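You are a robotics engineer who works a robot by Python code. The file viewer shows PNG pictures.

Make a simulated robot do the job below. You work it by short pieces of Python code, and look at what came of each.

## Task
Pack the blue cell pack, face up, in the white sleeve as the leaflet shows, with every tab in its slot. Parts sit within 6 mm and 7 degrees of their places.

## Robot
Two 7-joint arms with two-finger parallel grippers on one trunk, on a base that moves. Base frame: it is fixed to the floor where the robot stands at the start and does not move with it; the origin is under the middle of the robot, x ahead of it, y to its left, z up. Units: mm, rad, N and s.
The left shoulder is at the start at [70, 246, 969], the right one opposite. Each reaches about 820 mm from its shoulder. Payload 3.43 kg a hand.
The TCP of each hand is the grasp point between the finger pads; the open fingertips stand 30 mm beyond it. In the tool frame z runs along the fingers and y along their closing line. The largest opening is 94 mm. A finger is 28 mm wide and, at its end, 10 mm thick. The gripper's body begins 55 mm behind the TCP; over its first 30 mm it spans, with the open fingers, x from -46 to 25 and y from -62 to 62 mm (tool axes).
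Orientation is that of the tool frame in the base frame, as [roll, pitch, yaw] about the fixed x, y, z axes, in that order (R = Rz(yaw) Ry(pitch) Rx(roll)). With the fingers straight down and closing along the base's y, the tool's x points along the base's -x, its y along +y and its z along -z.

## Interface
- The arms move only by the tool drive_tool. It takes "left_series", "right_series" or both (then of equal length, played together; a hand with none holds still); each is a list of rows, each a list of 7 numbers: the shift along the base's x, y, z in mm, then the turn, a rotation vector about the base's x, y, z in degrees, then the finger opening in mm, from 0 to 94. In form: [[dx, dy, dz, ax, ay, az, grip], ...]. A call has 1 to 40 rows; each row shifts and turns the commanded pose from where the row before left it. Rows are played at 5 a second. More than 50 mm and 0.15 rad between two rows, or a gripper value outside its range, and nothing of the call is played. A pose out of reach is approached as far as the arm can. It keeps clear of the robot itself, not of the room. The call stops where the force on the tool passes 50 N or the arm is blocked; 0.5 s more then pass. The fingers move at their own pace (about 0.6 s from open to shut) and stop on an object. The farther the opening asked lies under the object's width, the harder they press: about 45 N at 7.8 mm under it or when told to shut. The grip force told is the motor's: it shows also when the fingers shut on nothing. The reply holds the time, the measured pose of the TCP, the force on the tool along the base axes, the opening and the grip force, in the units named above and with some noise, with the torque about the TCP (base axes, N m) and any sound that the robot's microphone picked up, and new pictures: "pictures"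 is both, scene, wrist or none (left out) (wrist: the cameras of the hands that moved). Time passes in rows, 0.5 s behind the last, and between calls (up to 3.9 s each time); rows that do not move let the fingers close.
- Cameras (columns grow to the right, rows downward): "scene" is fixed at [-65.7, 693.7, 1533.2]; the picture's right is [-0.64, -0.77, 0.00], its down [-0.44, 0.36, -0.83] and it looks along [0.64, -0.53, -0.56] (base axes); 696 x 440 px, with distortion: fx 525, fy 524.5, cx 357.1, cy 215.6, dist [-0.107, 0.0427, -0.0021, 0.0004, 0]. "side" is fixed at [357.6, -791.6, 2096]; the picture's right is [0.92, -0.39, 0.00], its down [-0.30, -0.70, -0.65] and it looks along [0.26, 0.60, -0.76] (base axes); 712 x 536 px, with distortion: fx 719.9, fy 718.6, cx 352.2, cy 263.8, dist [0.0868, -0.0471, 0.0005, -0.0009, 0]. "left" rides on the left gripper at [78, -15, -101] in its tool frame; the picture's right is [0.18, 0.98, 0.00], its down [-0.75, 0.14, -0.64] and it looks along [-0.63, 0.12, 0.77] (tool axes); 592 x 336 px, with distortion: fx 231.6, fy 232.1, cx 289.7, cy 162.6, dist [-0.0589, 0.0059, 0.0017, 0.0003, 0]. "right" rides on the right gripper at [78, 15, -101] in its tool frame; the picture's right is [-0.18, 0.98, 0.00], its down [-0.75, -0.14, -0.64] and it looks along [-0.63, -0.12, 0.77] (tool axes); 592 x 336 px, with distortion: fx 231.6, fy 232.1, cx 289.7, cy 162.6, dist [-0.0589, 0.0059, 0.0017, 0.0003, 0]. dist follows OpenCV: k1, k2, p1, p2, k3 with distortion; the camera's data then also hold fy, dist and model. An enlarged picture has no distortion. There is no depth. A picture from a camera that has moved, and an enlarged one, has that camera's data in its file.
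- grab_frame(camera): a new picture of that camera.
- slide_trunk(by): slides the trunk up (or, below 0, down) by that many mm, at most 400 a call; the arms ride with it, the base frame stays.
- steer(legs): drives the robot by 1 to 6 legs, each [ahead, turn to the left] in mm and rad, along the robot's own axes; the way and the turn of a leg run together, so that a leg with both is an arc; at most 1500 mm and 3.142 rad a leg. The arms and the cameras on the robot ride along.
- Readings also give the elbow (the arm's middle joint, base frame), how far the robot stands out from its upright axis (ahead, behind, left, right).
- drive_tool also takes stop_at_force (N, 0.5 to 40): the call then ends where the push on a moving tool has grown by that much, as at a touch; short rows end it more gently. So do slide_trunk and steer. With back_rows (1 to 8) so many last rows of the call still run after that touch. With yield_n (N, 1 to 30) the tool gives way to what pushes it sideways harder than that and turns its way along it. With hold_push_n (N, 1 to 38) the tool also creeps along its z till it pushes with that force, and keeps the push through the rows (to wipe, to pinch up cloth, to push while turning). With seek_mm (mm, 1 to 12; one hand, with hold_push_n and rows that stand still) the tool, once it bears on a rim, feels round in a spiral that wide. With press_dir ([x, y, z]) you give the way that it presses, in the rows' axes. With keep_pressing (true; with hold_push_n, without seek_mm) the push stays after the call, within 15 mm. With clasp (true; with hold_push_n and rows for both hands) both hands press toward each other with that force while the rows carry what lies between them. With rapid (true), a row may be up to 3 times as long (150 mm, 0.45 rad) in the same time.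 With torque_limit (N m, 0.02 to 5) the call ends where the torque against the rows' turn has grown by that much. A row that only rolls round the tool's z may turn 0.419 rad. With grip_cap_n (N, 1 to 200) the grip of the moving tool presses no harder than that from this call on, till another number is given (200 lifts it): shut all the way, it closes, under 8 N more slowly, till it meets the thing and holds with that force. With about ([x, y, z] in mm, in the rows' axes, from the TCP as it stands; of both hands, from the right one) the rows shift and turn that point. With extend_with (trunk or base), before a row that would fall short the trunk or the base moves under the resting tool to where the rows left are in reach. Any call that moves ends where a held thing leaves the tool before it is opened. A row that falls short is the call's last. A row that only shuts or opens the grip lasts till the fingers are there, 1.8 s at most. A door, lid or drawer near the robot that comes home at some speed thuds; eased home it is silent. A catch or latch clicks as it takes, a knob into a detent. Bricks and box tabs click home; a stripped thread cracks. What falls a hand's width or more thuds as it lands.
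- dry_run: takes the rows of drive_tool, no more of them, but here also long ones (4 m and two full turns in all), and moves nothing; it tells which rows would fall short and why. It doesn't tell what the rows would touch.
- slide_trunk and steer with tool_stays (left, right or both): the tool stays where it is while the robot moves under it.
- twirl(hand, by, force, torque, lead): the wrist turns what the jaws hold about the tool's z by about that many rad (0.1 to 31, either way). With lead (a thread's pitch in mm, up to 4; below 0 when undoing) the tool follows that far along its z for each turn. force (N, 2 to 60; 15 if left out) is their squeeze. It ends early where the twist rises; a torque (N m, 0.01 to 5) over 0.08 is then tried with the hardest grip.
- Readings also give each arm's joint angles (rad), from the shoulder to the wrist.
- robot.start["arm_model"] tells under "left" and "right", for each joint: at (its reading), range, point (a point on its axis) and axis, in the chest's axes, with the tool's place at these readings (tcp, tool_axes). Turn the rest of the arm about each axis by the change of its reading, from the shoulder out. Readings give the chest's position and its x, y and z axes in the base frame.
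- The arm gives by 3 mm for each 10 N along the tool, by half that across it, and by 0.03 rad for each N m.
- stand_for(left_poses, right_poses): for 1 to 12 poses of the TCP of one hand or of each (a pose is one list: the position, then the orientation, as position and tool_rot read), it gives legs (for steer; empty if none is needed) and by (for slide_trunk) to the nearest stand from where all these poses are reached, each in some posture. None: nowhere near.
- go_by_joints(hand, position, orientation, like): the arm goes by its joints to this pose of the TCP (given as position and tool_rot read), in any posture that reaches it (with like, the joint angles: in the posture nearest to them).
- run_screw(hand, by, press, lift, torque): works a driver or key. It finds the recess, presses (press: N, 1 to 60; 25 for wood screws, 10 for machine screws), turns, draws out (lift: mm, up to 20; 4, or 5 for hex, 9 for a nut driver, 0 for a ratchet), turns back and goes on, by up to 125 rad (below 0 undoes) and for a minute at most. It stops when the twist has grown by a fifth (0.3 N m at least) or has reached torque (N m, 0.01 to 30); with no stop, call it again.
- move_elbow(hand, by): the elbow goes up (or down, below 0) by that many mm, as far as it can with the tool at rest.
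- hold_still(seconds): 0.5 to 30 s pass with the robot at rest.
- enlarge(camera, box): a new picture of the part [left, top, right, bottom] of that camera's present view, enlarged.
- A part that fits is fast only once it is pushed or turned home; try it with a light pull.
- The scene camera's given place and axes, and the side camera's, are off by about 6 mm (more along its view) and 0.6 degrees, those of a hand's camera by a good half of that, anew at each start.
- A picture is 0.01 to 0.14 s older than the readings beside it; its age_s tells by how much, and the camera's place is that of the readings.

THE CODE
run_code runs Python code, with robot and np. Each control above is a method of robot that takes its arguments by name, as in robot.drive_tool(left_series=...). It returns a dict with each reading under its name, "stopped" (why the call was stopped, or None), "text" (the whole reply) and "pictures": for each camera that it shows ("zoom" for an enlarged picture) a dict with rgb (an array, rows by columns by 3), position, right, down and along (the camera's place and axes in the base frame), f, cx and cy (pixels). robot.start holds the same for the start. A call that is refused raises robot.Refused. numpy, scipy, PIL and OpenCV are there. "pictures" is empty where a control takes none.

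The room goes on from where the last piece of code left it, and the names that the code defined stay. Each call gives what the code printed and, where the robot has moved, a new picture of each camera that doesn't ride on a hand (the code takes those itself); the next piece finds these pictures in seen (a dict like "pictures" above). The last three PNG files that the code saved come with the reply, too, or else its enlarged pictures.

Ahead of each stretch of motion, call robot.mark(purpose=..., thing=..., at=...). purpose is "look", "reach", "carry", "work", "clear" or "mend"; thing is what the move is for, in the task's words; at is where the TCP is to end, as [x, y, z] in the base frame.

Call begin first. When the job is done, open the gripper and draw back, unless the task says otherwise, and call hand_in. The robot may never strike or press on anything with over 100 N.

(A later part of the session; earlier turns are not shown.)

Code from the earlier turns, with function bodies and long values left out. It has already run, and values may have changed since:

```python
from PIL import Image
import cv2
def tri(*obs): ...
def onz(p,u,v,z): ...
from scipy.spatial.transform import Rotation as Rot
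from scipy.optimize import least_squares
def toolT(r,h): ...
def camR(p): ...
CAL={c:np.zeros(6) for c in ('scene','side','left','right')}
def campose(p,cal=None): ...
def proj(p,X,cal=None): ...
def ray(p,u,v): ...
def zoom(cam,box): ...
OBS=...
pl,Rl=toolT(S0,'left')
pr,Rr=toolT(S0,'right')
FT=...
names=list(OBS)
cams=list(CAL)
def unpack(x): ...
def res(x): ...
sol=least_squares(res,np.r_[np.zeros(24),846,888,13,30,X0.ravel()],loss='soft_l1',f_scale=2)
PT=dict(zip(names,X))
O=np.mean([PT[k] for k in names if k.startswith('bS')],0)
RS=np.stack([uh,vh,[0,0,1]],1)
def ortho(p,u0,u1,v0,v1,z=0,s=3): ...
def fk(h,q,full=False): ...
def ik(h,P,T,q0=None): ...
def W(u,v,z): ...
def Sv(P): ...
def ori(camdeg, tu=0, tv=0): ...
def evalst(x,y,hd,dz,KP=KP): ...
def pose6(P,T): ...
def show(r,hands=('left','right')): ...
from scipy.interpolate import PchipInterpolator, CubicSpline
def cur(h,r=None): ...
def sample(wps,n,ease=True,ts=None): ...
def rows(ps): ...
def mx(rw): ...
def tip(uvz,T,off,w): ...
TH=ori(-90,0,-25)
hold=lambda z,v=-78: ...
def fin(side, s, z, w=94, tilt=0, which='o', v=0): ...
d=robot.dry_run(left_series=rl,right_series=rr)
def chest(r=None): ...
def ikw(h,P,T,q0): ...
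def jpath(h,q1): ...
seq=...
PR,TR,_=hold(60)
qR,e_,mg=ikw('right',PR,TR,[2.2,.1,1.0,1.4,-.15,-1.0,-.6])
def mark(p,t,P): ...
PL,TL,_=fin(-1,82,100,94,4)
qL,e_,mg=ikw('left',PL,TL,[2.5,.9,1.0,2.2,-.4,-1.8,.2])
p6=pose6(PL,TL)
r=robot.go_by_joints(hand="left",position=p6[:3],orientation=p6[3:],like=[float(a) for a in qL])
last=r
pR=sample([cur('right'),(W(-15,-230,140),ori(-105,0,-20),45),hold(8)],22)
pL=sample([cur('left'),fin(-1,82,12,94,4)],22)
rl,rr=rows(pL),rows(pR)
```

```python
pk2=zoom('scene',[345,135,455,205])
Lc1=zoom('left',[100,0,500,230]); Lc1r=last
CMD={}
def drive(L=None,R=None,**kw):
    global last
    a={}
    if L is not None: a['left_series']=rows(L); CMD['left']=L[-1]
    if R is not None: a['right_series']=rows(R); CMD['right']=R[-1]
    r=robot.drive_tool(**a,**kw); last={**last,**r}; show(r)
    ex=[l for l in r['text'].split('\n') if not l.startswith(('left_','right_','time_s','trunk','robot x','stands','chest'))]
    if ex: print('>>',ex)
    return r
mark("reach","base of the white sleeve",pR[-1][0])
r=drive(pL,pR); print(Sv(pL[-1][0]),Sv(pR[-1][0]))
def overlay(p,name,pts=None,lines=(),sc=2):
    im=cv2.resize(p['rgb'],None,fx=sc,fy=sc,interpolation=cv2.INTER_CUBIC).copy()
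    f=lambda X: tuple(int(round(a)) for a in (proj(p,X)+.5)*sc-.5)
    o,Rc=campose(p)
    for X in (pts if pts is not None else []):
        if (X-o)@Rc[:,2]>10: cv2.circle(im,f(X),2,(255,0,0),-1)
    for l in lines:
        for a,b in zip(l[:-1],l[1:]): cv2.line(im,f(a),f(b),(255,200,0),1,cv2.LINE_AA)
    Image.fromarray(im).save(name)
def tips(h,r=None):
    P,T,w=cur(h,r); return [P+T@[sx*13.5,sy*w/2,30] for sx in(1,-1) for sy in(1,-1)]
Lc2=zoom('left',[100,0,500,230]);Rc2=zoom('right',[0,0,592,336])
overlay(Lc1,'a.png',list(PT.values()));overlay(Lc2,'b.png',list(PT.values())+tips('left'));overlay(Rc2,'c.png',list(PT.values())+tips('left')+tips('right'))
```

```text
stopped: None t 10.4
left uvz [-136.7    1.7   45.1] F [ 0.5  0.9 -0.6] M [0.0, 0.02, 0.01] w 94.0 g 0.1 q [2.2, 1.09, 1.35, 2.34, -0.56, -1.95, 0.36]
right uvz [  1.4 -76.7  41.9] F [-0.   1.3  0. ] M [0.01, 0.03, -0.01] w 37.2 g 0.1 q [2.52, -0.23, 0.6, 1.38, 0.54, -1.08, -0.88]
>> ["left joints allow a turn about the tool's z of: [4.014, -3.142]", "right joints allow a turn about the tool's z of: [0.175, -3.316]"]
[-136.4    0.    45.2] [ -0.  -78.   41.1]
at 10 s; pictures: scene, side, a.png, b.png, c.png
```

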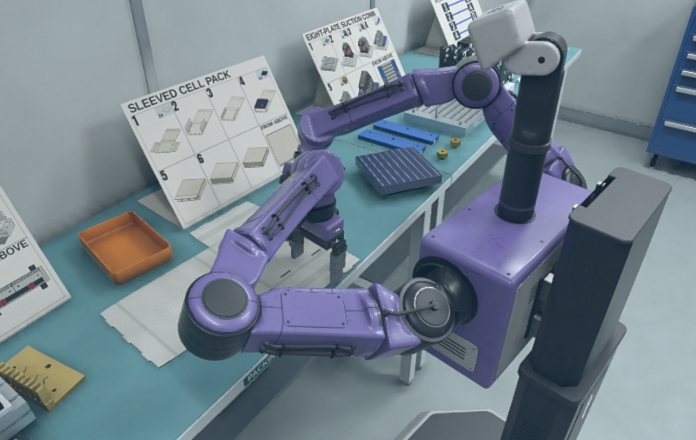

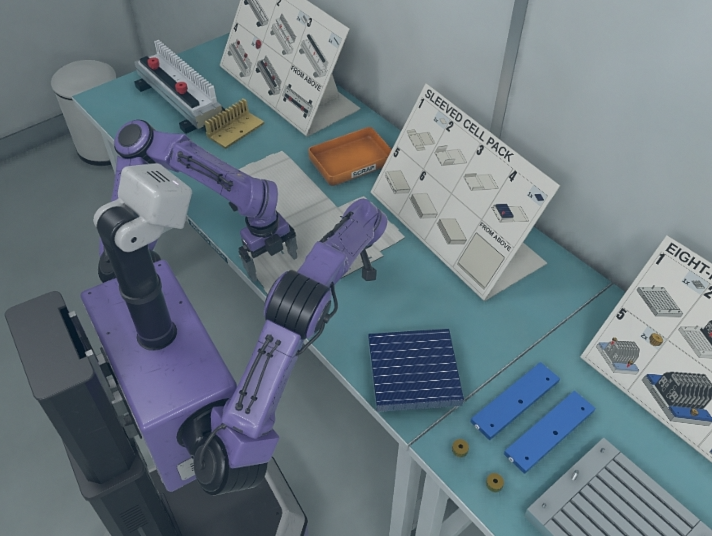

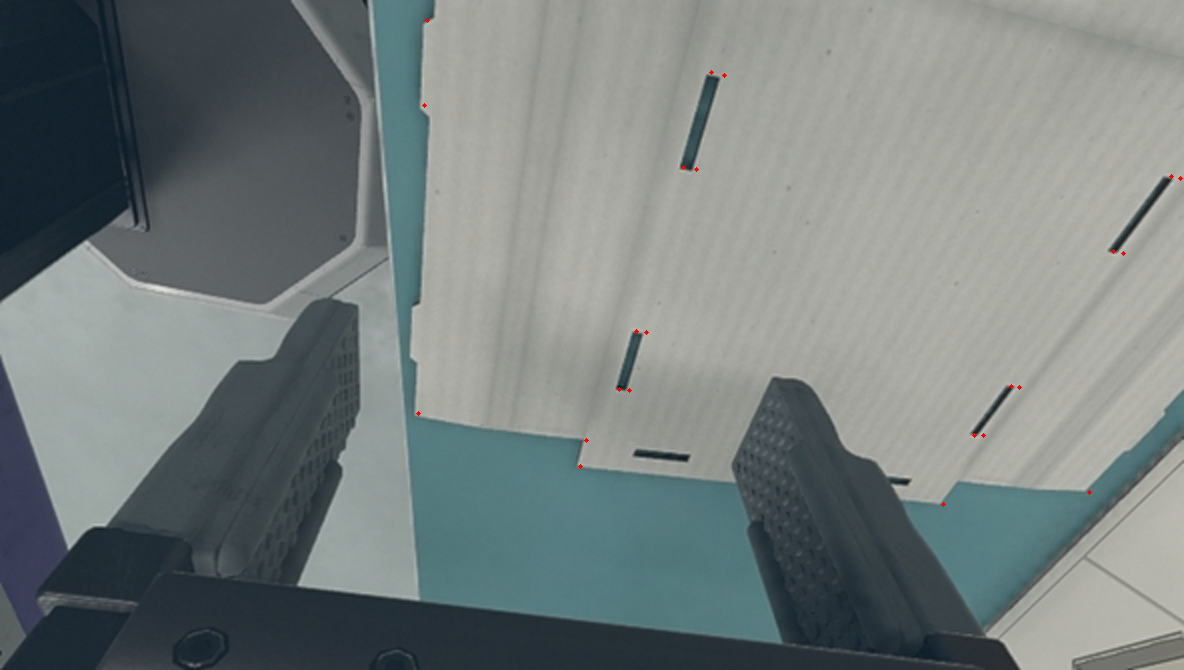

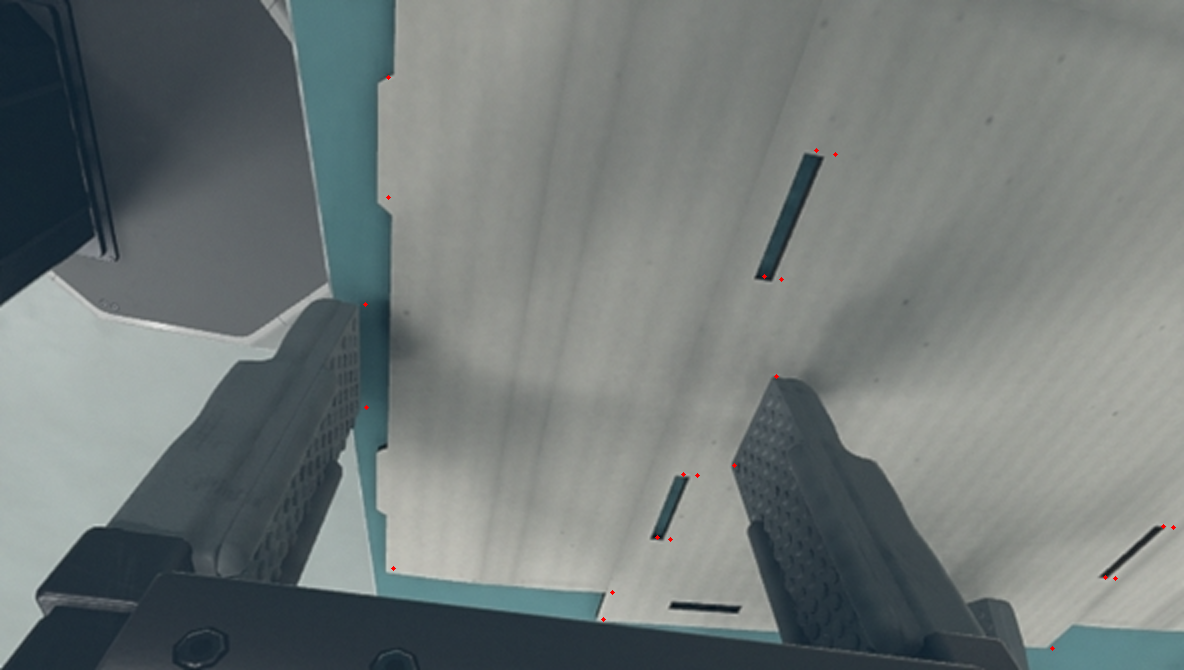

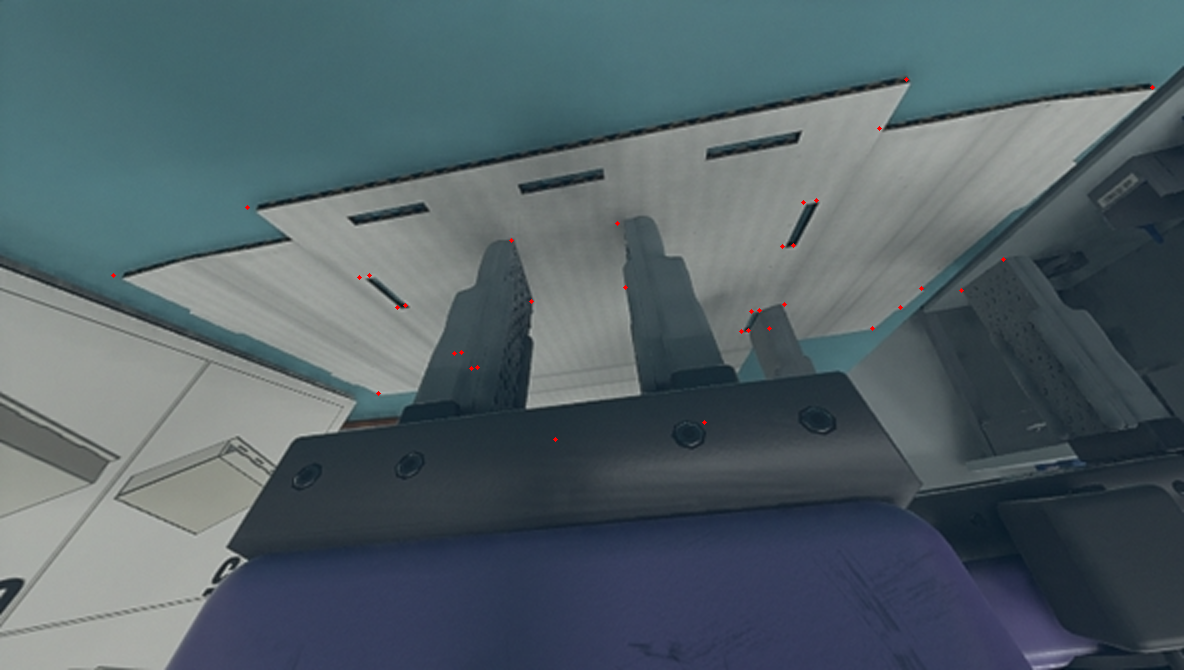

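```python
def add(p,d,sc=2):
    for k,(u,v) in d.items(): OBS[k].append((p,(u+.5)/sc-.5,(v+.5)/sc-.5))
add(Lc1,{'bS1ob':(707,73),'bS1ib':(720,76),'bS1of':(680,168),'bS1if':(693,171),'bS2ob':(633,331),'bS2ib':(643,333),'bS2of':(616,390),'bS2if':(626,391),'NFF':(415,416),'bBNF':(579,468),'bNJ':(584,441),'bBFF':(941,505)})
add(Lc2,{'bS1ob':(805,152),'bS1ib':(824,156),'bS1of':(754,278),'bS1if':(772,282),'bS2ob':(677,475),'bS2ib':(690,477),'bS2of':(650,539),'bS2if':(663,541),'NFF':(386,571),'bNJ':(605,593),'bBNF':(596,620)})
add(Rc2,{'bBNF':(910,83),'bBFF':(257,210),'bNJ':(885,130),'NFF':(1155,90),'FFF':(123,277)})
def res2(x):
    r=res(x[:-1]); cal,e,X=unpack(x[:-1]); n=2*len(FT); f=[]
    for p,u,v,h,sx,sy in FT:
        o,Rt=(pl,Rl) if h=='left' else (pr,Rr)
        f+=list((proj(p,o+Rt@[sx*e[2],sy*(47+x[-1]),e[3]],cal)-[u,v])/1.2)
    r[-2-n:-2]=f; return r
sol2=least_squares(res2,np.r_[sol.x,0.],loss='soft_l1',f_scale=2)
cal,e,X=unpack(sol2.x[:-1]); CAL.update(cal); PT=dict(zip(names,X))
print(sol2.cost,e,sol2.x[-1]); print({c:CAL[c]*[1,1,1,1e3,1e3,1e3] for c in cams})
uh=(PT['bBFF']-PT['bBNF'])+(PT['bS3ob']-PT['bS1ob'])+(PT['bS4of']-PT['bS2of']); uh[2]=0; uh/=np.linalg.norm(uh); vh=np.cross([0,0,1],uh)
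O=np.mean([PT[k] for k in names if k.startswith('bS')],0); print('O',O,np.degrees(np.arctan2(uh[1],uh[0])))
RS=np.stack([uh,vh,[0,0,1]],1)
for k in ('NFB','NFF','FFB','FFF','bBNF','bBFF','bS1ib','bS1ob','LF','LN','P1','P2','P3','P4','Q2'): print(k,Sv(PT[k]))
for u,v in((707,160),(798,143),(801,131),(707,148),(521,194),(604,179),(603,169),(518,184),(355,225),(429,211),(424,203),(347,216)): print(Sv(onz(Rc2,(u+.5)/2-.5,(v+.5)/2-.5,O[2])),end=' ')
print(); print([Sv(t) for t in tips('right')],[Sv(t) for t in tips('left')])
```

```text
41.851064102048156 [851.9 893.   13.6  30.2] 0.6951456181858949
{'scene': array([-4.5, -2.6, -0. ,  1.2,  1.1, -4.6]), 'side': array([-1.6,  0.1, -1.5,  1.3, -2.2, -5.7]), 'left': array([-0.6, -3.6,  3.1,  1.9,  0.4, -4.9]), 'right': array([ 0.1, -1.1,  2.3,  1.2,  6.8, -1.1])}
O [735.4 273.7 851.9] 11.469968371316254
NFB [-175.3   84.3    0.1]
NFF [-175.   -84.4   -0.1]
FFB [175.1  84.2  -0.5]
FFF [174.9 -84.4  -0.1]
bBNF [ -98.4 -103.4   -0. ]
bBFF [  98.9 -103.3   -0. ]
bS1ib [-86.5  58.9  -0. ]
bS1ob [-90.9  58.9   0. ]
LF [ 95.1 346.3  -0.2]
LN [-96.2 346.2  -0.2]
P1 [ -73.9 -286.5   41.1]
P2 [-156.2 -430.    41.1]
P3 [ -12.2 -511.8   41.1]
P4 [  70.  -369.    41.1]
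Q2 [-156.4 -430.1   18.7]
[-45.9 -89.3   0. ] [-73.5 -89.4   0. ] [-72.9 -93.9   0. ] [-45.4 -94.1   0. ] [ 14.7 -89.3   0. ] [-13.1 -89.2   0. ] [-13.2 -93.5   0. ] [ 14.4 -93.8   0. ] [ 74.6 -89.1   0. ] [ 47.1 -89.3   0. ] [ 46.9 -93.2   0. ] [ 74.2 -93.7   0. ] 
[array([-15.2, -76.5,   8.4]), array([ 22. , -76.5,   8.4]), array([-15.2, -52. ,  19.8]), array([ 22. , -52. ,  19.7])] [array([-85.6,  15. ,  17.8]), array([-179.4,   15.1,   11.3]), array([-85.7, -12. ,  17.8]), array([-179.4,  -11.9,   11.3])]
at 10 s; pictures: none, as the robot has not moved
```

```python
H1=98.9
def fin(side,s,z,w=94,tilt=0,which='o',v=0):
    T=ori(90,side*tilt); sg=side if which=='o' else -side
    return tip((side*(H1+s),v,z),T,(0,sg*w/2,30),w)
def shifted(p,d,w=None): return (p[0]+RS@np.array(d,float),p[1],p[2] if w is None else w)
c=CMD['right']; tgt=shifted(c,(-2,0,-8))
mark("work","hold the white sleeve's base down",tgt[0])
r=drive(R=sample([c,tgt],3)+[tgt]*3,hold_push_n=20,press_dir=[0,0,-1],keep_pressing=True)
print([Sv(t) for t in tips('right')])
c=CMD['left']; tgt=shifted(c,(1.5,0,-17))
mark("reach","near side flap of the white sleeve",tgt[0])
r=drive(L=[c]+[shifted(c,(1.5*min(1,d/11),0,-d)) for d in(4,8,11,12.5,13.5,14.2,14.8,15.4,16,16.6)],stop_at_force=2.5)
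print([Sv(t) for t in tips('left')])
a=zoom('left',[150,50,330,160]); b=zoom('right',[400,20,592,170])
```

```text
stopped: None t 11.8
left uvz [-134.9    1.5   45.3] F [-0.6  0.5 -0.1] M [-0.06, 0.02, 0.02] w 94.0 g 0.1 q [2.2, 1.09, 1.35, 2.34, -0.56, -1.95, 0.36]
right uvz [  2.7 -78.3  33.5] F [ 3.4  1.1 20.9] M [0.06, 0.09, 0.07] w 37.2 g 0.1 q [2.51, -0.22, 0.6, 1.39, 0.53, -1.04, -0.91]
>> ["right joints allow a turn about the tool's z of: [0.175, -3.142]"]
[array([-15.9, -77.5,   0.6]), array([ 21.3, -77.6,   0.6]), array([-15.8, -53.2,  12.2]), array([ 21.4, -53.2,  12.3])]
stopped: stopped in row 8 (left hand): the force on the tool changed by as much as was asked; the commanded pose now lies on the row's line, as far along as the tool got t 13.9
left uvz [-134.     1.5   32.4] F [ 0.4 -0.7  0.6] M [-0.03, 0.07, 0.07] w 93.9 g 0.1 q [2.17, 1.09, 1.34, 2.36, -0.61, -1.92, 0.35]
right uvz [  2.6 -78.3  33.5] F [ 2.   0.9 20.4] M [0.01, 0.09, 0.08] w 37.2 g 0.0 q [2.51, -0.22, 0.6, 1.39, 0.53, -1.04, -0.91]
>> ["left joints allow a turn about the tool's z of: [4.014, -3.142]", "stopped in row 8 (left hand): the force on the tool changed by as much as was asked; the commanded pose now lies on the row's line, as far along as the tool got"]
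[array([-85.1,  14.9,   5.7]), array([-178.7,   14.9,   -0.8]), array([-85.1, -12.1,   5.7]), array([-178.7,  -12.1,   -0.8])]
at 14 s; pictures: scene, side, 055_zoom.png, 056_zoom.png
```

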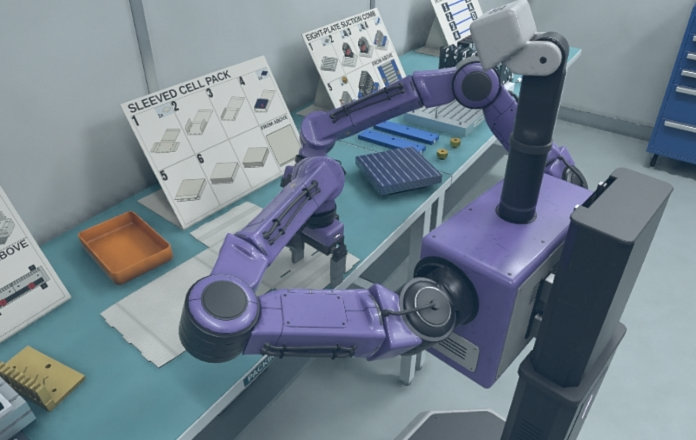

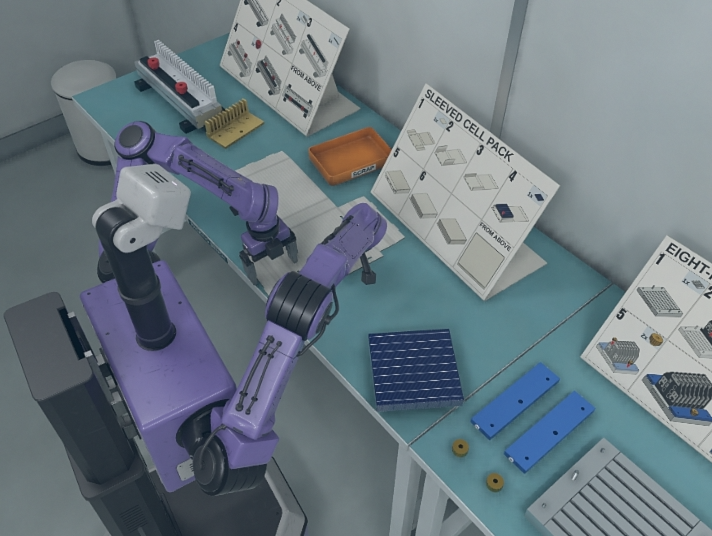

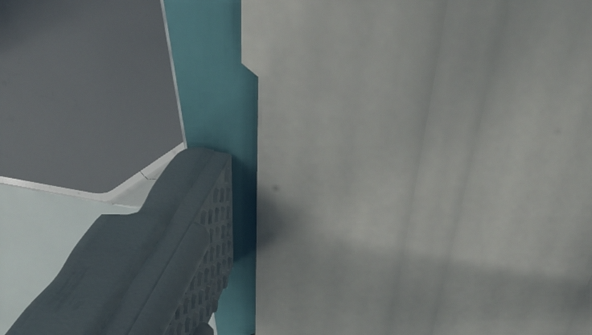

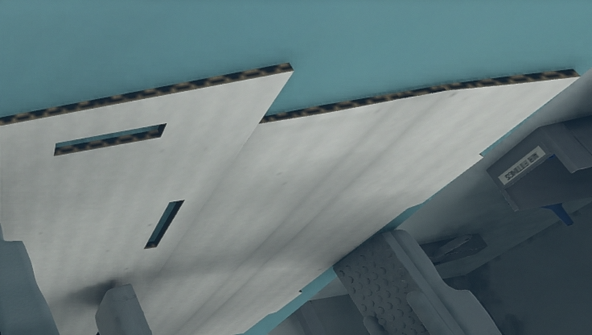

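```python
P,T,w=cur('left'); c=(P,CMD['left'][1],94)
mark("work","near side flap of the white sleeve",shifted(c,(12,0,20))[0])
path=[(2,0),(3.6,0),(4.5,0),(5.0,1),(5.5,3.5),(6.4,7),(7.8,11),(9.8,15.5),(12.5,20)]
r=drive(L=[c]+[shifted(c,(a,0,b)) for a,b in path])
print([Sv(t) for t in tips('left')], Sv(CMD['left'][0]))
a=zoom('left',[100,0,500,230]); b=zoom('right',[300,0,592,200]); c_=zoom('scene',[265,225,385,310])
```

```text
stopped: None t 16.8
left uvz [-121.1    2.1   51.7] F [0.2 0.3 0.1] M [0.0, -0.03, -0.03] w 94.0 g 0.0 q [2.21, 1.06, 1.34, 2.29, -0.55, -1.96, 0.33]
right uvz [  2.6 -78.3  33.5] F [ 3.2  0.8 19.9] M [0.03, 0.09, 0.07] w 37.2 g 0.0 q [2.51, -0.22, 0.6, 1.39, 0.53, -1.04, -0.91]
>> ["left joints allow a turn about the tool's z of: [4.014, -3.142]"]
[array([-72.1,  15.5,  25. ]), array([-165.9,   15.7,   18.5]), array([-72.2, -11.5,  25. ]), array([-165.9,  -11.3,   18.5])] [-121.5    1.5   52.4]
at 17 s; pictures: scene, side, 059_zoom.png, 060_zoom.png, 061_zoom.png
```

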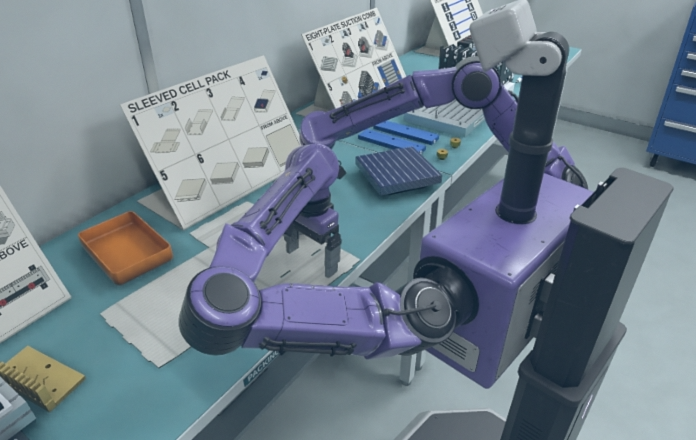

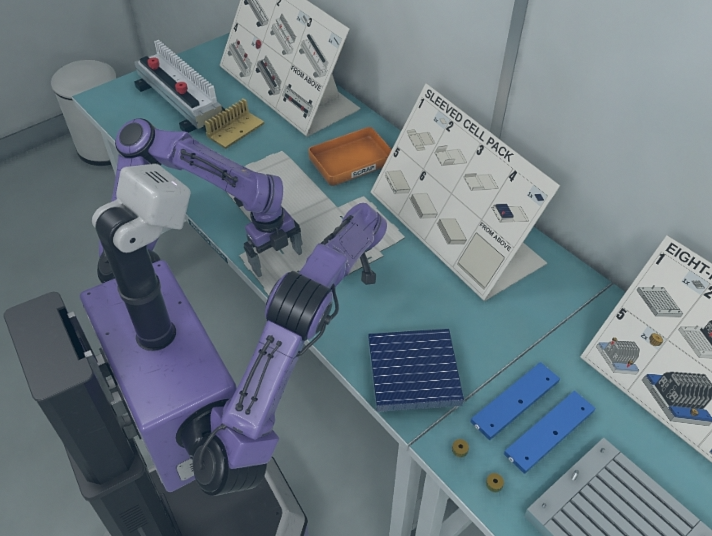

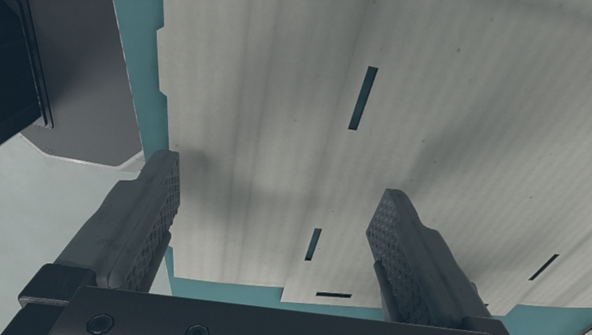

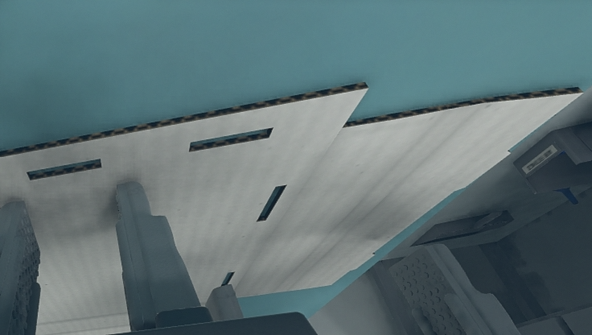

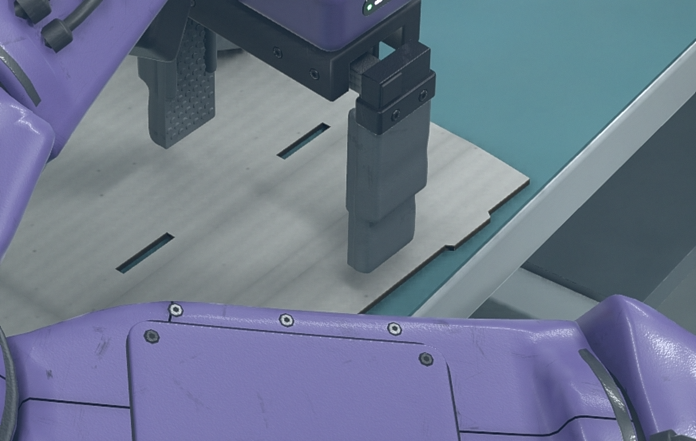

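```python
overlay(a,'a.png',list(PT.values())+tips('left'))
b=zoom('right',[400,25,500,82]); overlay(b,'b.png',[PT['bBNF'],PT['bBNF']-[0,0,3],PT['bNJ'],PT['bNJ']-[0,0,3]])
c_=zoom('scene',[320,245,370,290]); overlay(c_,'c.png',[PT['NFF'],PT['NFF']-[0,0,3]]+tips('left'))
```

```text
at 17 s; pictures: a.png, b.png, c.png
```

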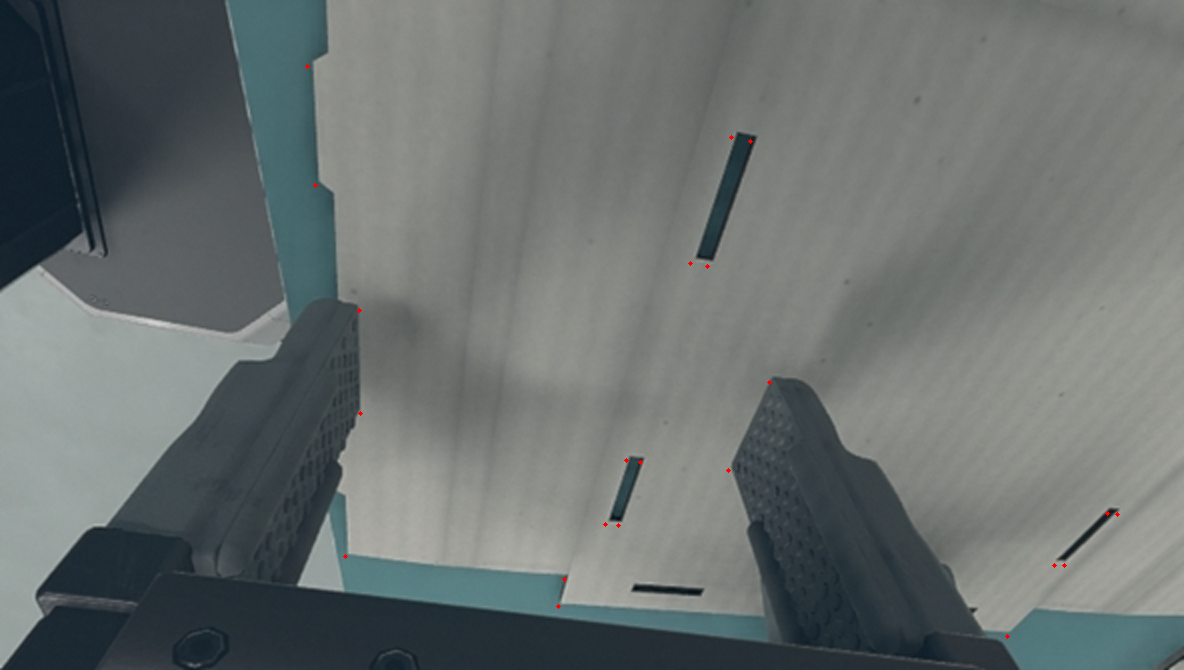

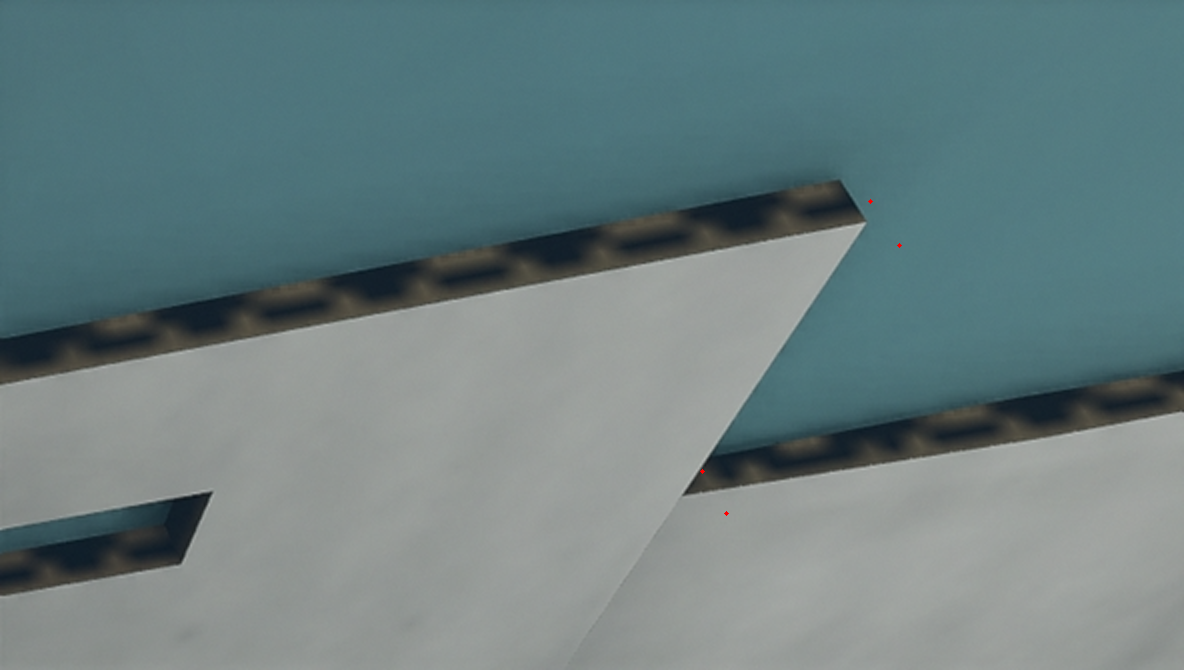

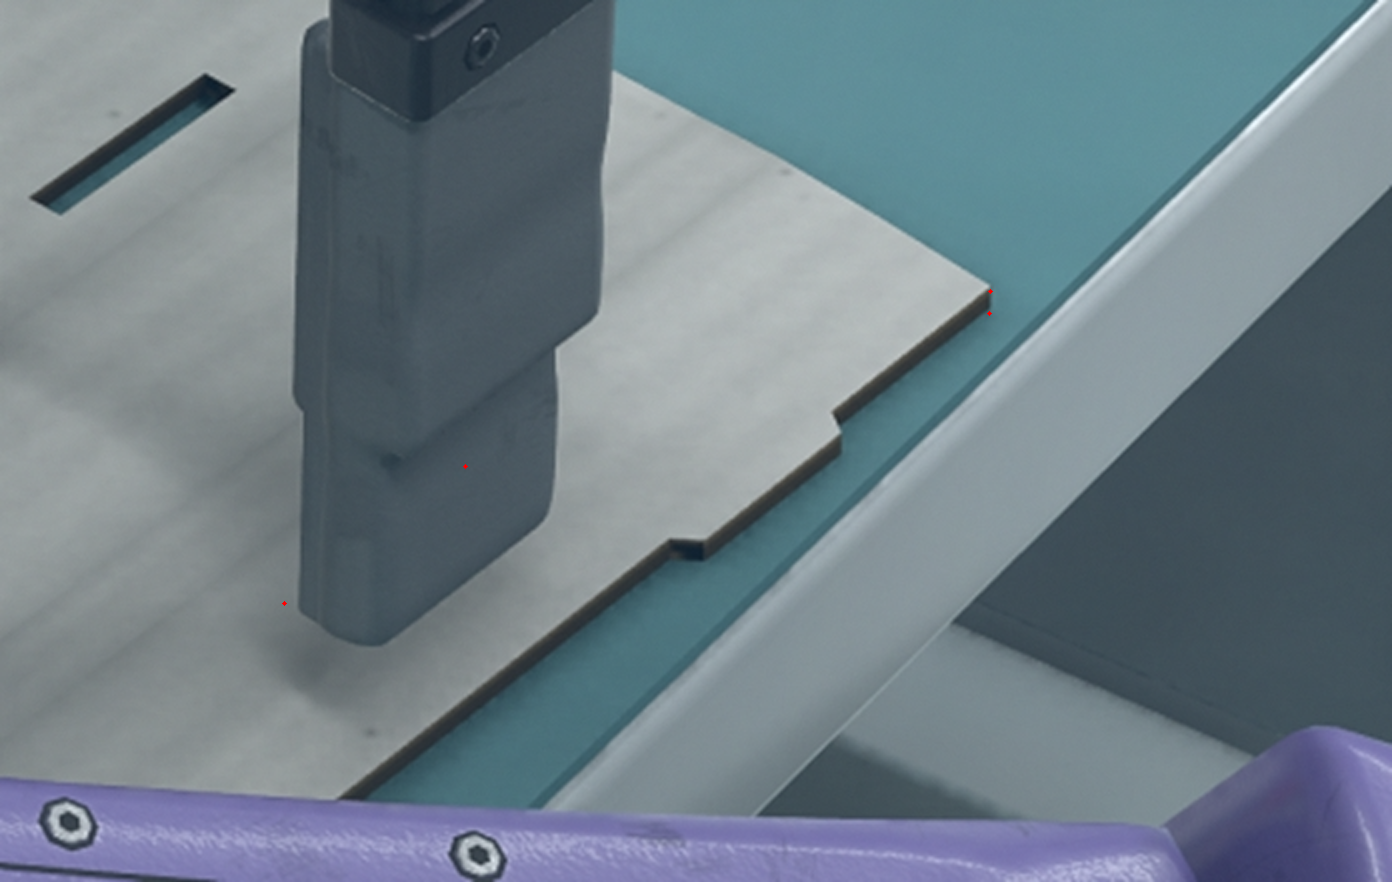

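```python
c=CMD['left']
tg=fin(-1,78,-1.4,94,3)
mark("mend","near side flap of the white sleeve",tg[0])
ps=sample([c,fin(-1,79,6,94,3),tg],6)+[tg,fin(-1,76,-1.4,94,3),fin(-1,74.4,-1.4,94,3)]+[fin(-1,74.4,-1.4,94,3)]*2
r=drive(L=ps)
print([Sv(t) for t in tips('left')], Sv(CMD['left'][0]))
a=zoom('left',[170,70,290,140]); b=zoom('right',[440,100,560,170])
```

```text
stopped: None t 19.1
left uvz [-129.4   -0.8   29.9] F [-4.   2.   0.6] M [0.04, 0.21, -0.05] w 94.0 g 0.3 q [2.18, 1.07, 1.31, 2.32, -0.6, -1.91, 0.32]
right uvz [  2.5 -78.3  33.6] F [ 4.   0.6 19.6] M [0.0, 0.07, 0.06] w 37.2 g 0.0 q [2.51, -0.22, 0.6, 1.39, 0.53, -1.04, -0.91]
>> ["left joints allow a turn about the tool's z of: [4.014, -3.142]"]
[array([-81. ,  12.6,   2.1]), array([-174.9,   12.9,   -2.2]), array([-81.1, -14.4,   2.1]), array([-175. ,  -14.1,   -2.3])] [-127.9    0.    31. ]
at 19 s; pictures: scene, side, 066_zoom.png, 067_zoom.png
```

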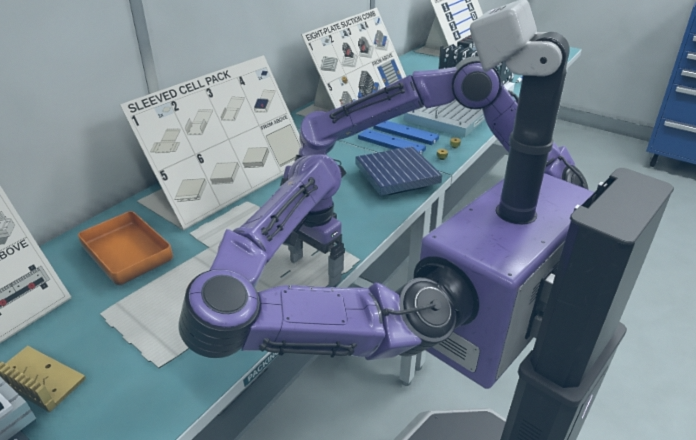

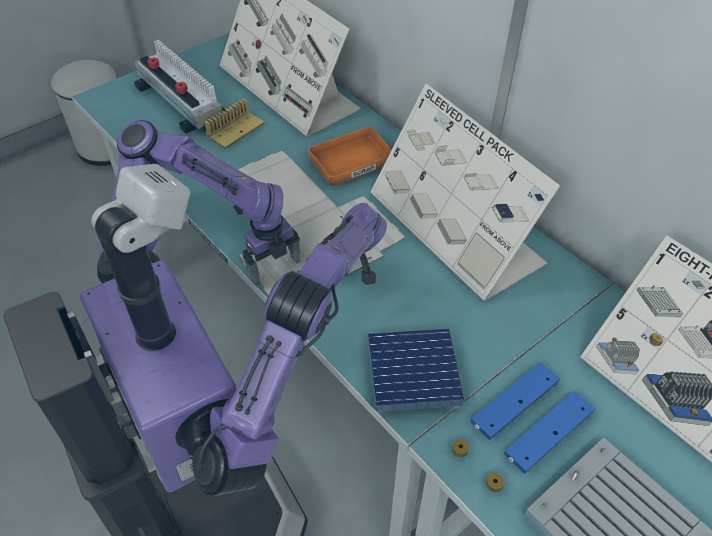

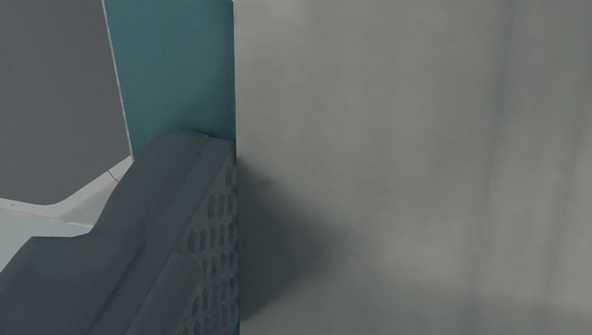

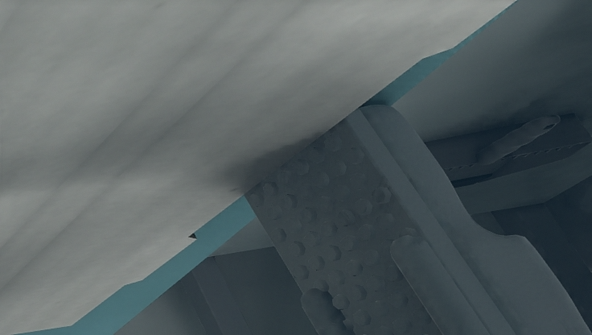

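```python
c=CMD['left']
path=[(0.8,.6),(1.7,2.5),(2.9,5.5),(4.6,9.5),(7,14.5),(10.5,20)]
mark("work","near side flap of the white sleeve",shifted(c,(10.5,0,20))[0])
r=drive(L=[c]+[shifted(c,(a,0,b)) for a,b in path])
print([Sv(t) for t in tips('left')], Sv(CMD['left'][0]))
a=zoom('left',[100,0,500,230]); b=zoom('right',[300,0,592,200]); c_=zoom('scene',[265,225,385,310])
```

```text
stopped: None t 20.8
left uvz [-122.7   -0.9   50.9] F [-17.2   4.9   4.5] M [0.14, 0.72, -0.19] w 94.1 g 0.2 q [2.22, 1.04, 1.31, 2.26, -0.51, -1.96, 0.31]
right uvz [  2.3 -78.5  33.6] F [ 8.2 -0.  18.7] M [0.02, 0.03, -0.03] w 36.4 g 0.1 q [2.51, -0.22, 0.59, 1.39, 0.52, -1.03, -0.91]
>> ["left joints allow a turn about the tool's z of: [4.014, -3.142]"]
[array([-74.8,  12.2,  22.1]), array([-168.9,   13.2,   19.8]), array([-75.1, -14.8,  22. ]), array([-169.2,  -13.8,   19.7])] [-117.4   -0.    51. ]
at 21 s; pictures: scene, side, 070_zoom.png, 071_zoom.png, 072_zoom.png
```

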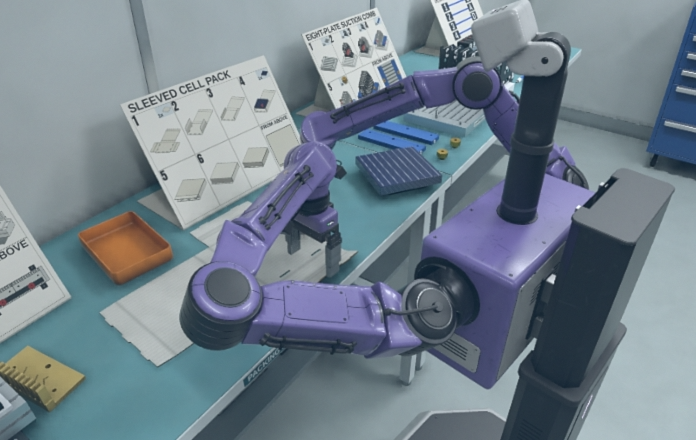

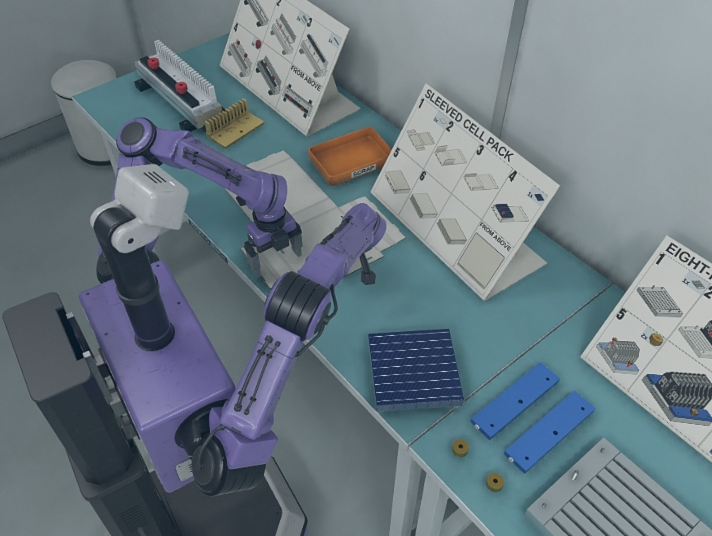

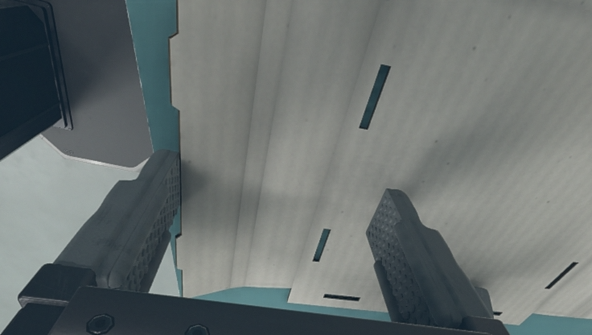

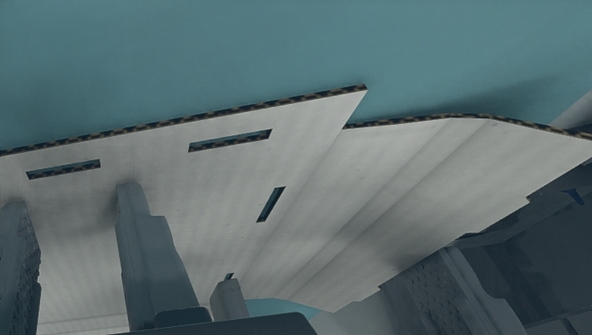

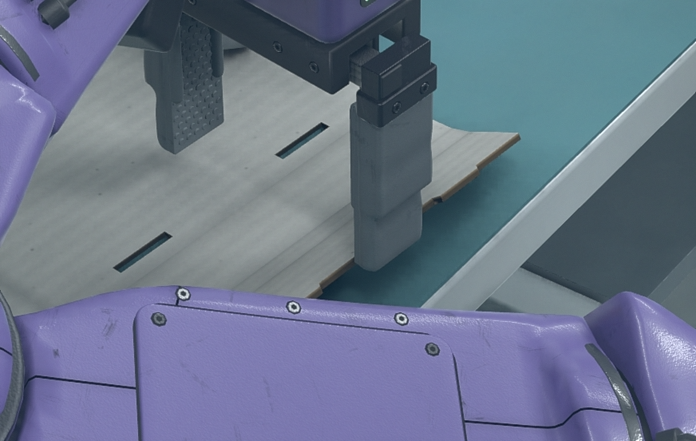

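```python
def onv(p,u,v,vv):
    o,d=ray(p,u,v); o=Sv(o); d=d@RS; return o+d*(vv-o[1])/d[1]
def profile(p,u0,u1,z0,z1,vv=-87,s=7,name='p.png',hands=('left',)):
    U,Z=np.meshgrid(np.arange(u0,u1,1/s),np.arange(z1,z0,-1/s))
    Wd=O+U[...,None]*uh+vv*vh+Z[...,None]*np.array([0,0,1.])
    m=proj(p,Wd).astype(np.float32)
    im=cv2.remap(p['rgb'],m[...,0],m[...,1],cv2.INTER_CUBIC)
    im=np.clip(im.astype(float)*1.4,0,255).astype(np.uint8); ov=im.copy()
    f=lambda u,z:(int(round((u-u0)*s)),int(round((z1-z)*s)))
    for u in range(int(np.ceil(u0/10))*10,u1,10): cv2.line(ov,f(u,z0),f(u,z1),(255,255,0),1); cv2.putText(im,str(u),f(u-2,z0+1),0,.4,(255,255,255),1);cv2.putText(ov,str(u),f(u-2,z0+1),0,.4,(255,255,255),1)
    for z in range(int(np.ceil(z0/10))*10,z1,10): cv2.line(ov,f(u0,z),f(u1,z),(255,255,0),1); cv2.putText(im,str(z),f(u0,z),0,.4,(255,255,255),1);cv2.putText(ov,str(z),f(u0,z),0,.4,(255,255,255),1)
    im=cv2.addWeighted(im,.75,ov,.25,0)
    for h in hands:
        P,T,w=cur(h)
        for sg in(1,-1):
            q=[Sv(P+T@[0,sg*(w/2+y),z]) for y,z in((0,-55),(0,30),(10,30),(10,5),(15,3),(15,-55))]
            for a,b in zip(q[:-1],q[1:]): cv2.line(im,f(a[0],a[2]),f(b[0],b[2]),(255,0,0),1,cv2.LINE_AA)
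    Image.fromarray(im).save(name)
b=zoom('right',[400,20,592,200]); profile(b,-190,-50,-10,80)
```

```text
at 21 s; pictures: p.png
```

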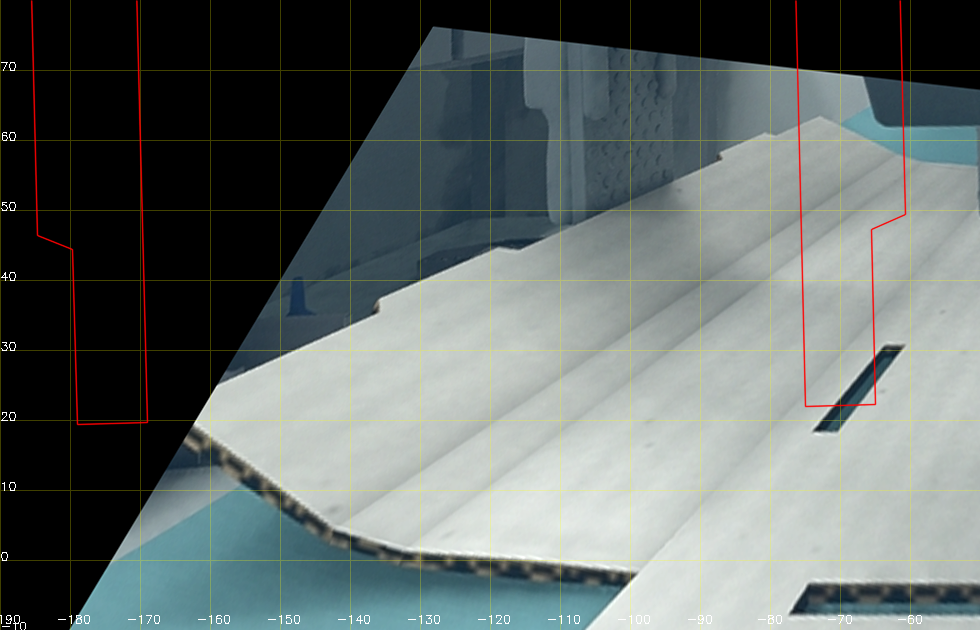

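```python
L1,L2,L3=33.7,10.8,31.8
def chain(th,d=L3,off=1.5):
    a=np.radians(np.cumsum(th)); e=lambda x:np.array([np.cos(x),np.sin(x)])
    return np.array([0,-1.2])+L1*e(a[0])+L2*e(a[1])+d*e(a[2])+off*e(a[2]-np.pi/2)
for th in((5,14,19),(4,15,30),(3,15,42),(2,15,53),(0,13,67),(0,13,77)): print(th,chain(th))
c=CMD['left']
pathA=[(62,22.5),(58.5,25.5),(55,27.5),(51.5,28),(48.5,27),(46,25.3),(43.5,23.5)]
ps=[c]+[fin(-1,s,z,94,t) for (s,z),t in zip(pathA,np.linspace(3,0,len(pathA)))]
mark("work","near side flap of the white sleeve",ps[-1][0])
r=drive(L=ps)
print([Sv(t) for t in tips('left')])
b=zoom('right',[400,20,592,200]); profile(b,-190,-50,-10,80,vv=-85)
c_=zoom('scene',[265,225,385,310]); Image.fromarray(c_['rgb']).save('c.png')
```

```text
(5, 14, 19) [69.8 23.6]
(4, 15, 30) [65.8 27.7]
(3, 15, 42) [61.1 30.7]
(2, 15, 53) [56.3 32.5]
(0, 13, 67) [51.2 32.3]
(0, 13, 77) [45.7 33. ]
stopped: None t 22.6
left uvz [-94.3   0.1  53. ] F [-0.8  0.5  0.1] M [-0.01, 0.0, 0.01] w 94.0 g 0.1 q [2.17, 1.0, 1.33, 2.14, -0.51, -1.98, 0.27]
right uvz [  2.5 -78.6  33.6] F [ 2.6  0.3 19.4] M [-0.0, 0.08, -0.06] w 36.5 g 0.1 q [2.51, -0.22, 0.6, 1.4, 0.53, -1.03, -0.9]
>> ["left joints allow a turn about the tool's z of: [4.014, -3.316]"]
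[array([-47.2,  13.7,  23. ]), array([-141.2,   13.7,   23. ]), array([-47.2, -13.3,  23. ]), array([-141.2,  -13.3,   22.9])]
at 23 s; pictures: scene, side, p.png, c.png
```

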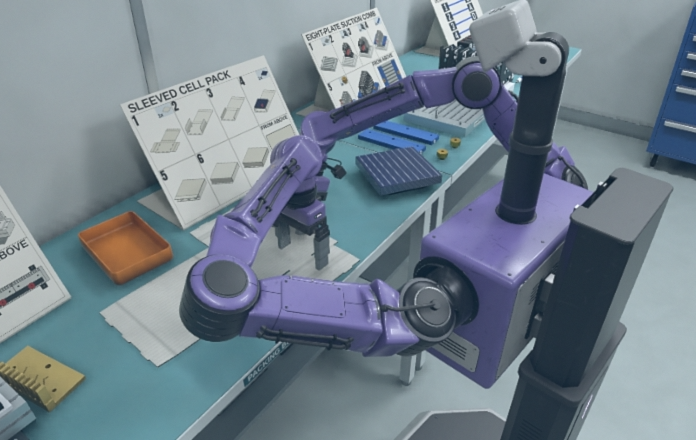

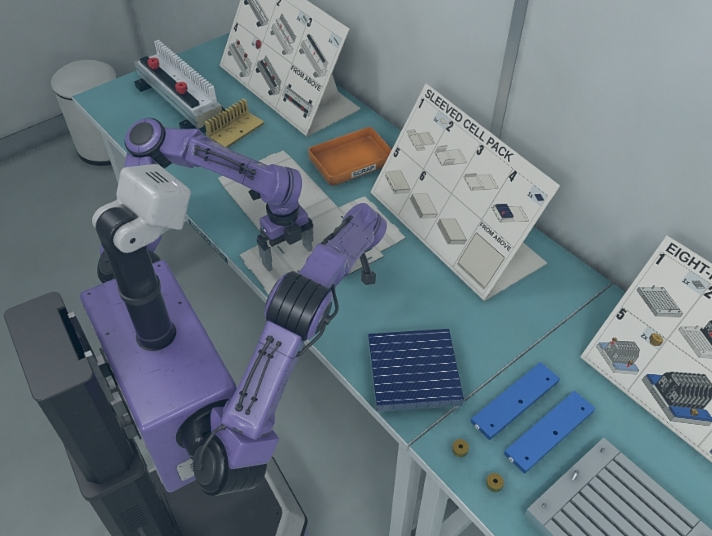

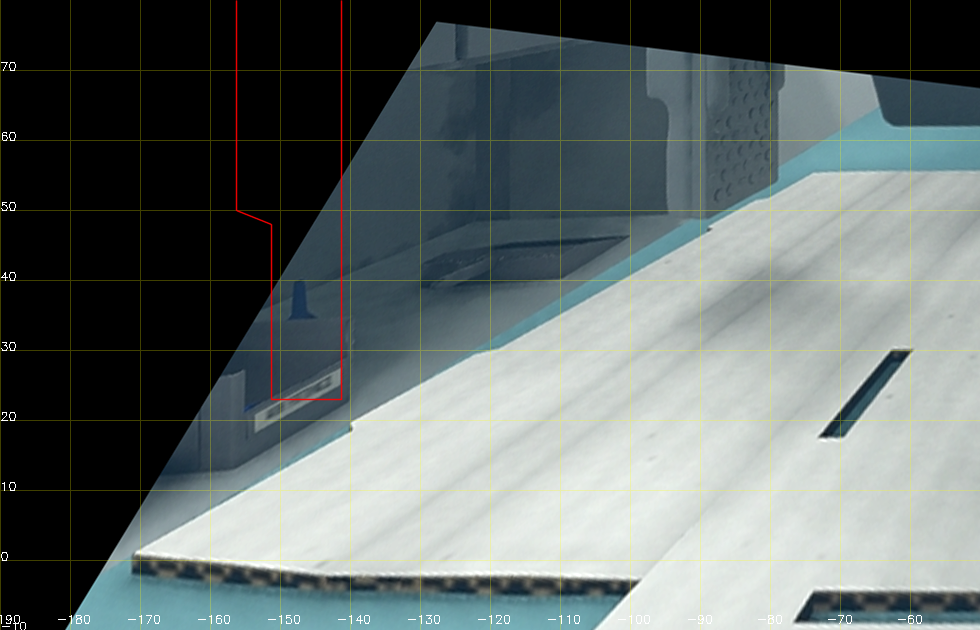

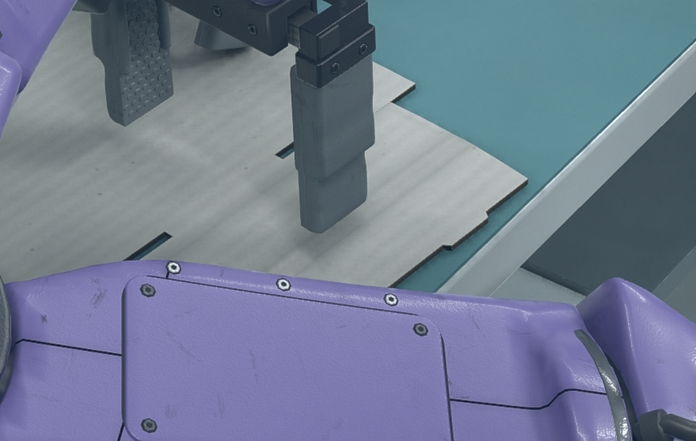

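```python
a=zoom('left',[60,0,400,193]); overlay(a,'a.png',list(PT.values()))
b=zoom('right',[420,20,592,118]); overlay(b,'b.png',[PT['bBNF'],PT['bNJ'],PT['NFF']])
c_=zoom('scene',[315,232,375,285]); overlay(c_,'c.png',list(PT.values()))
```

```text
at 23 s; pictures: a.png, b.png, c.png
```

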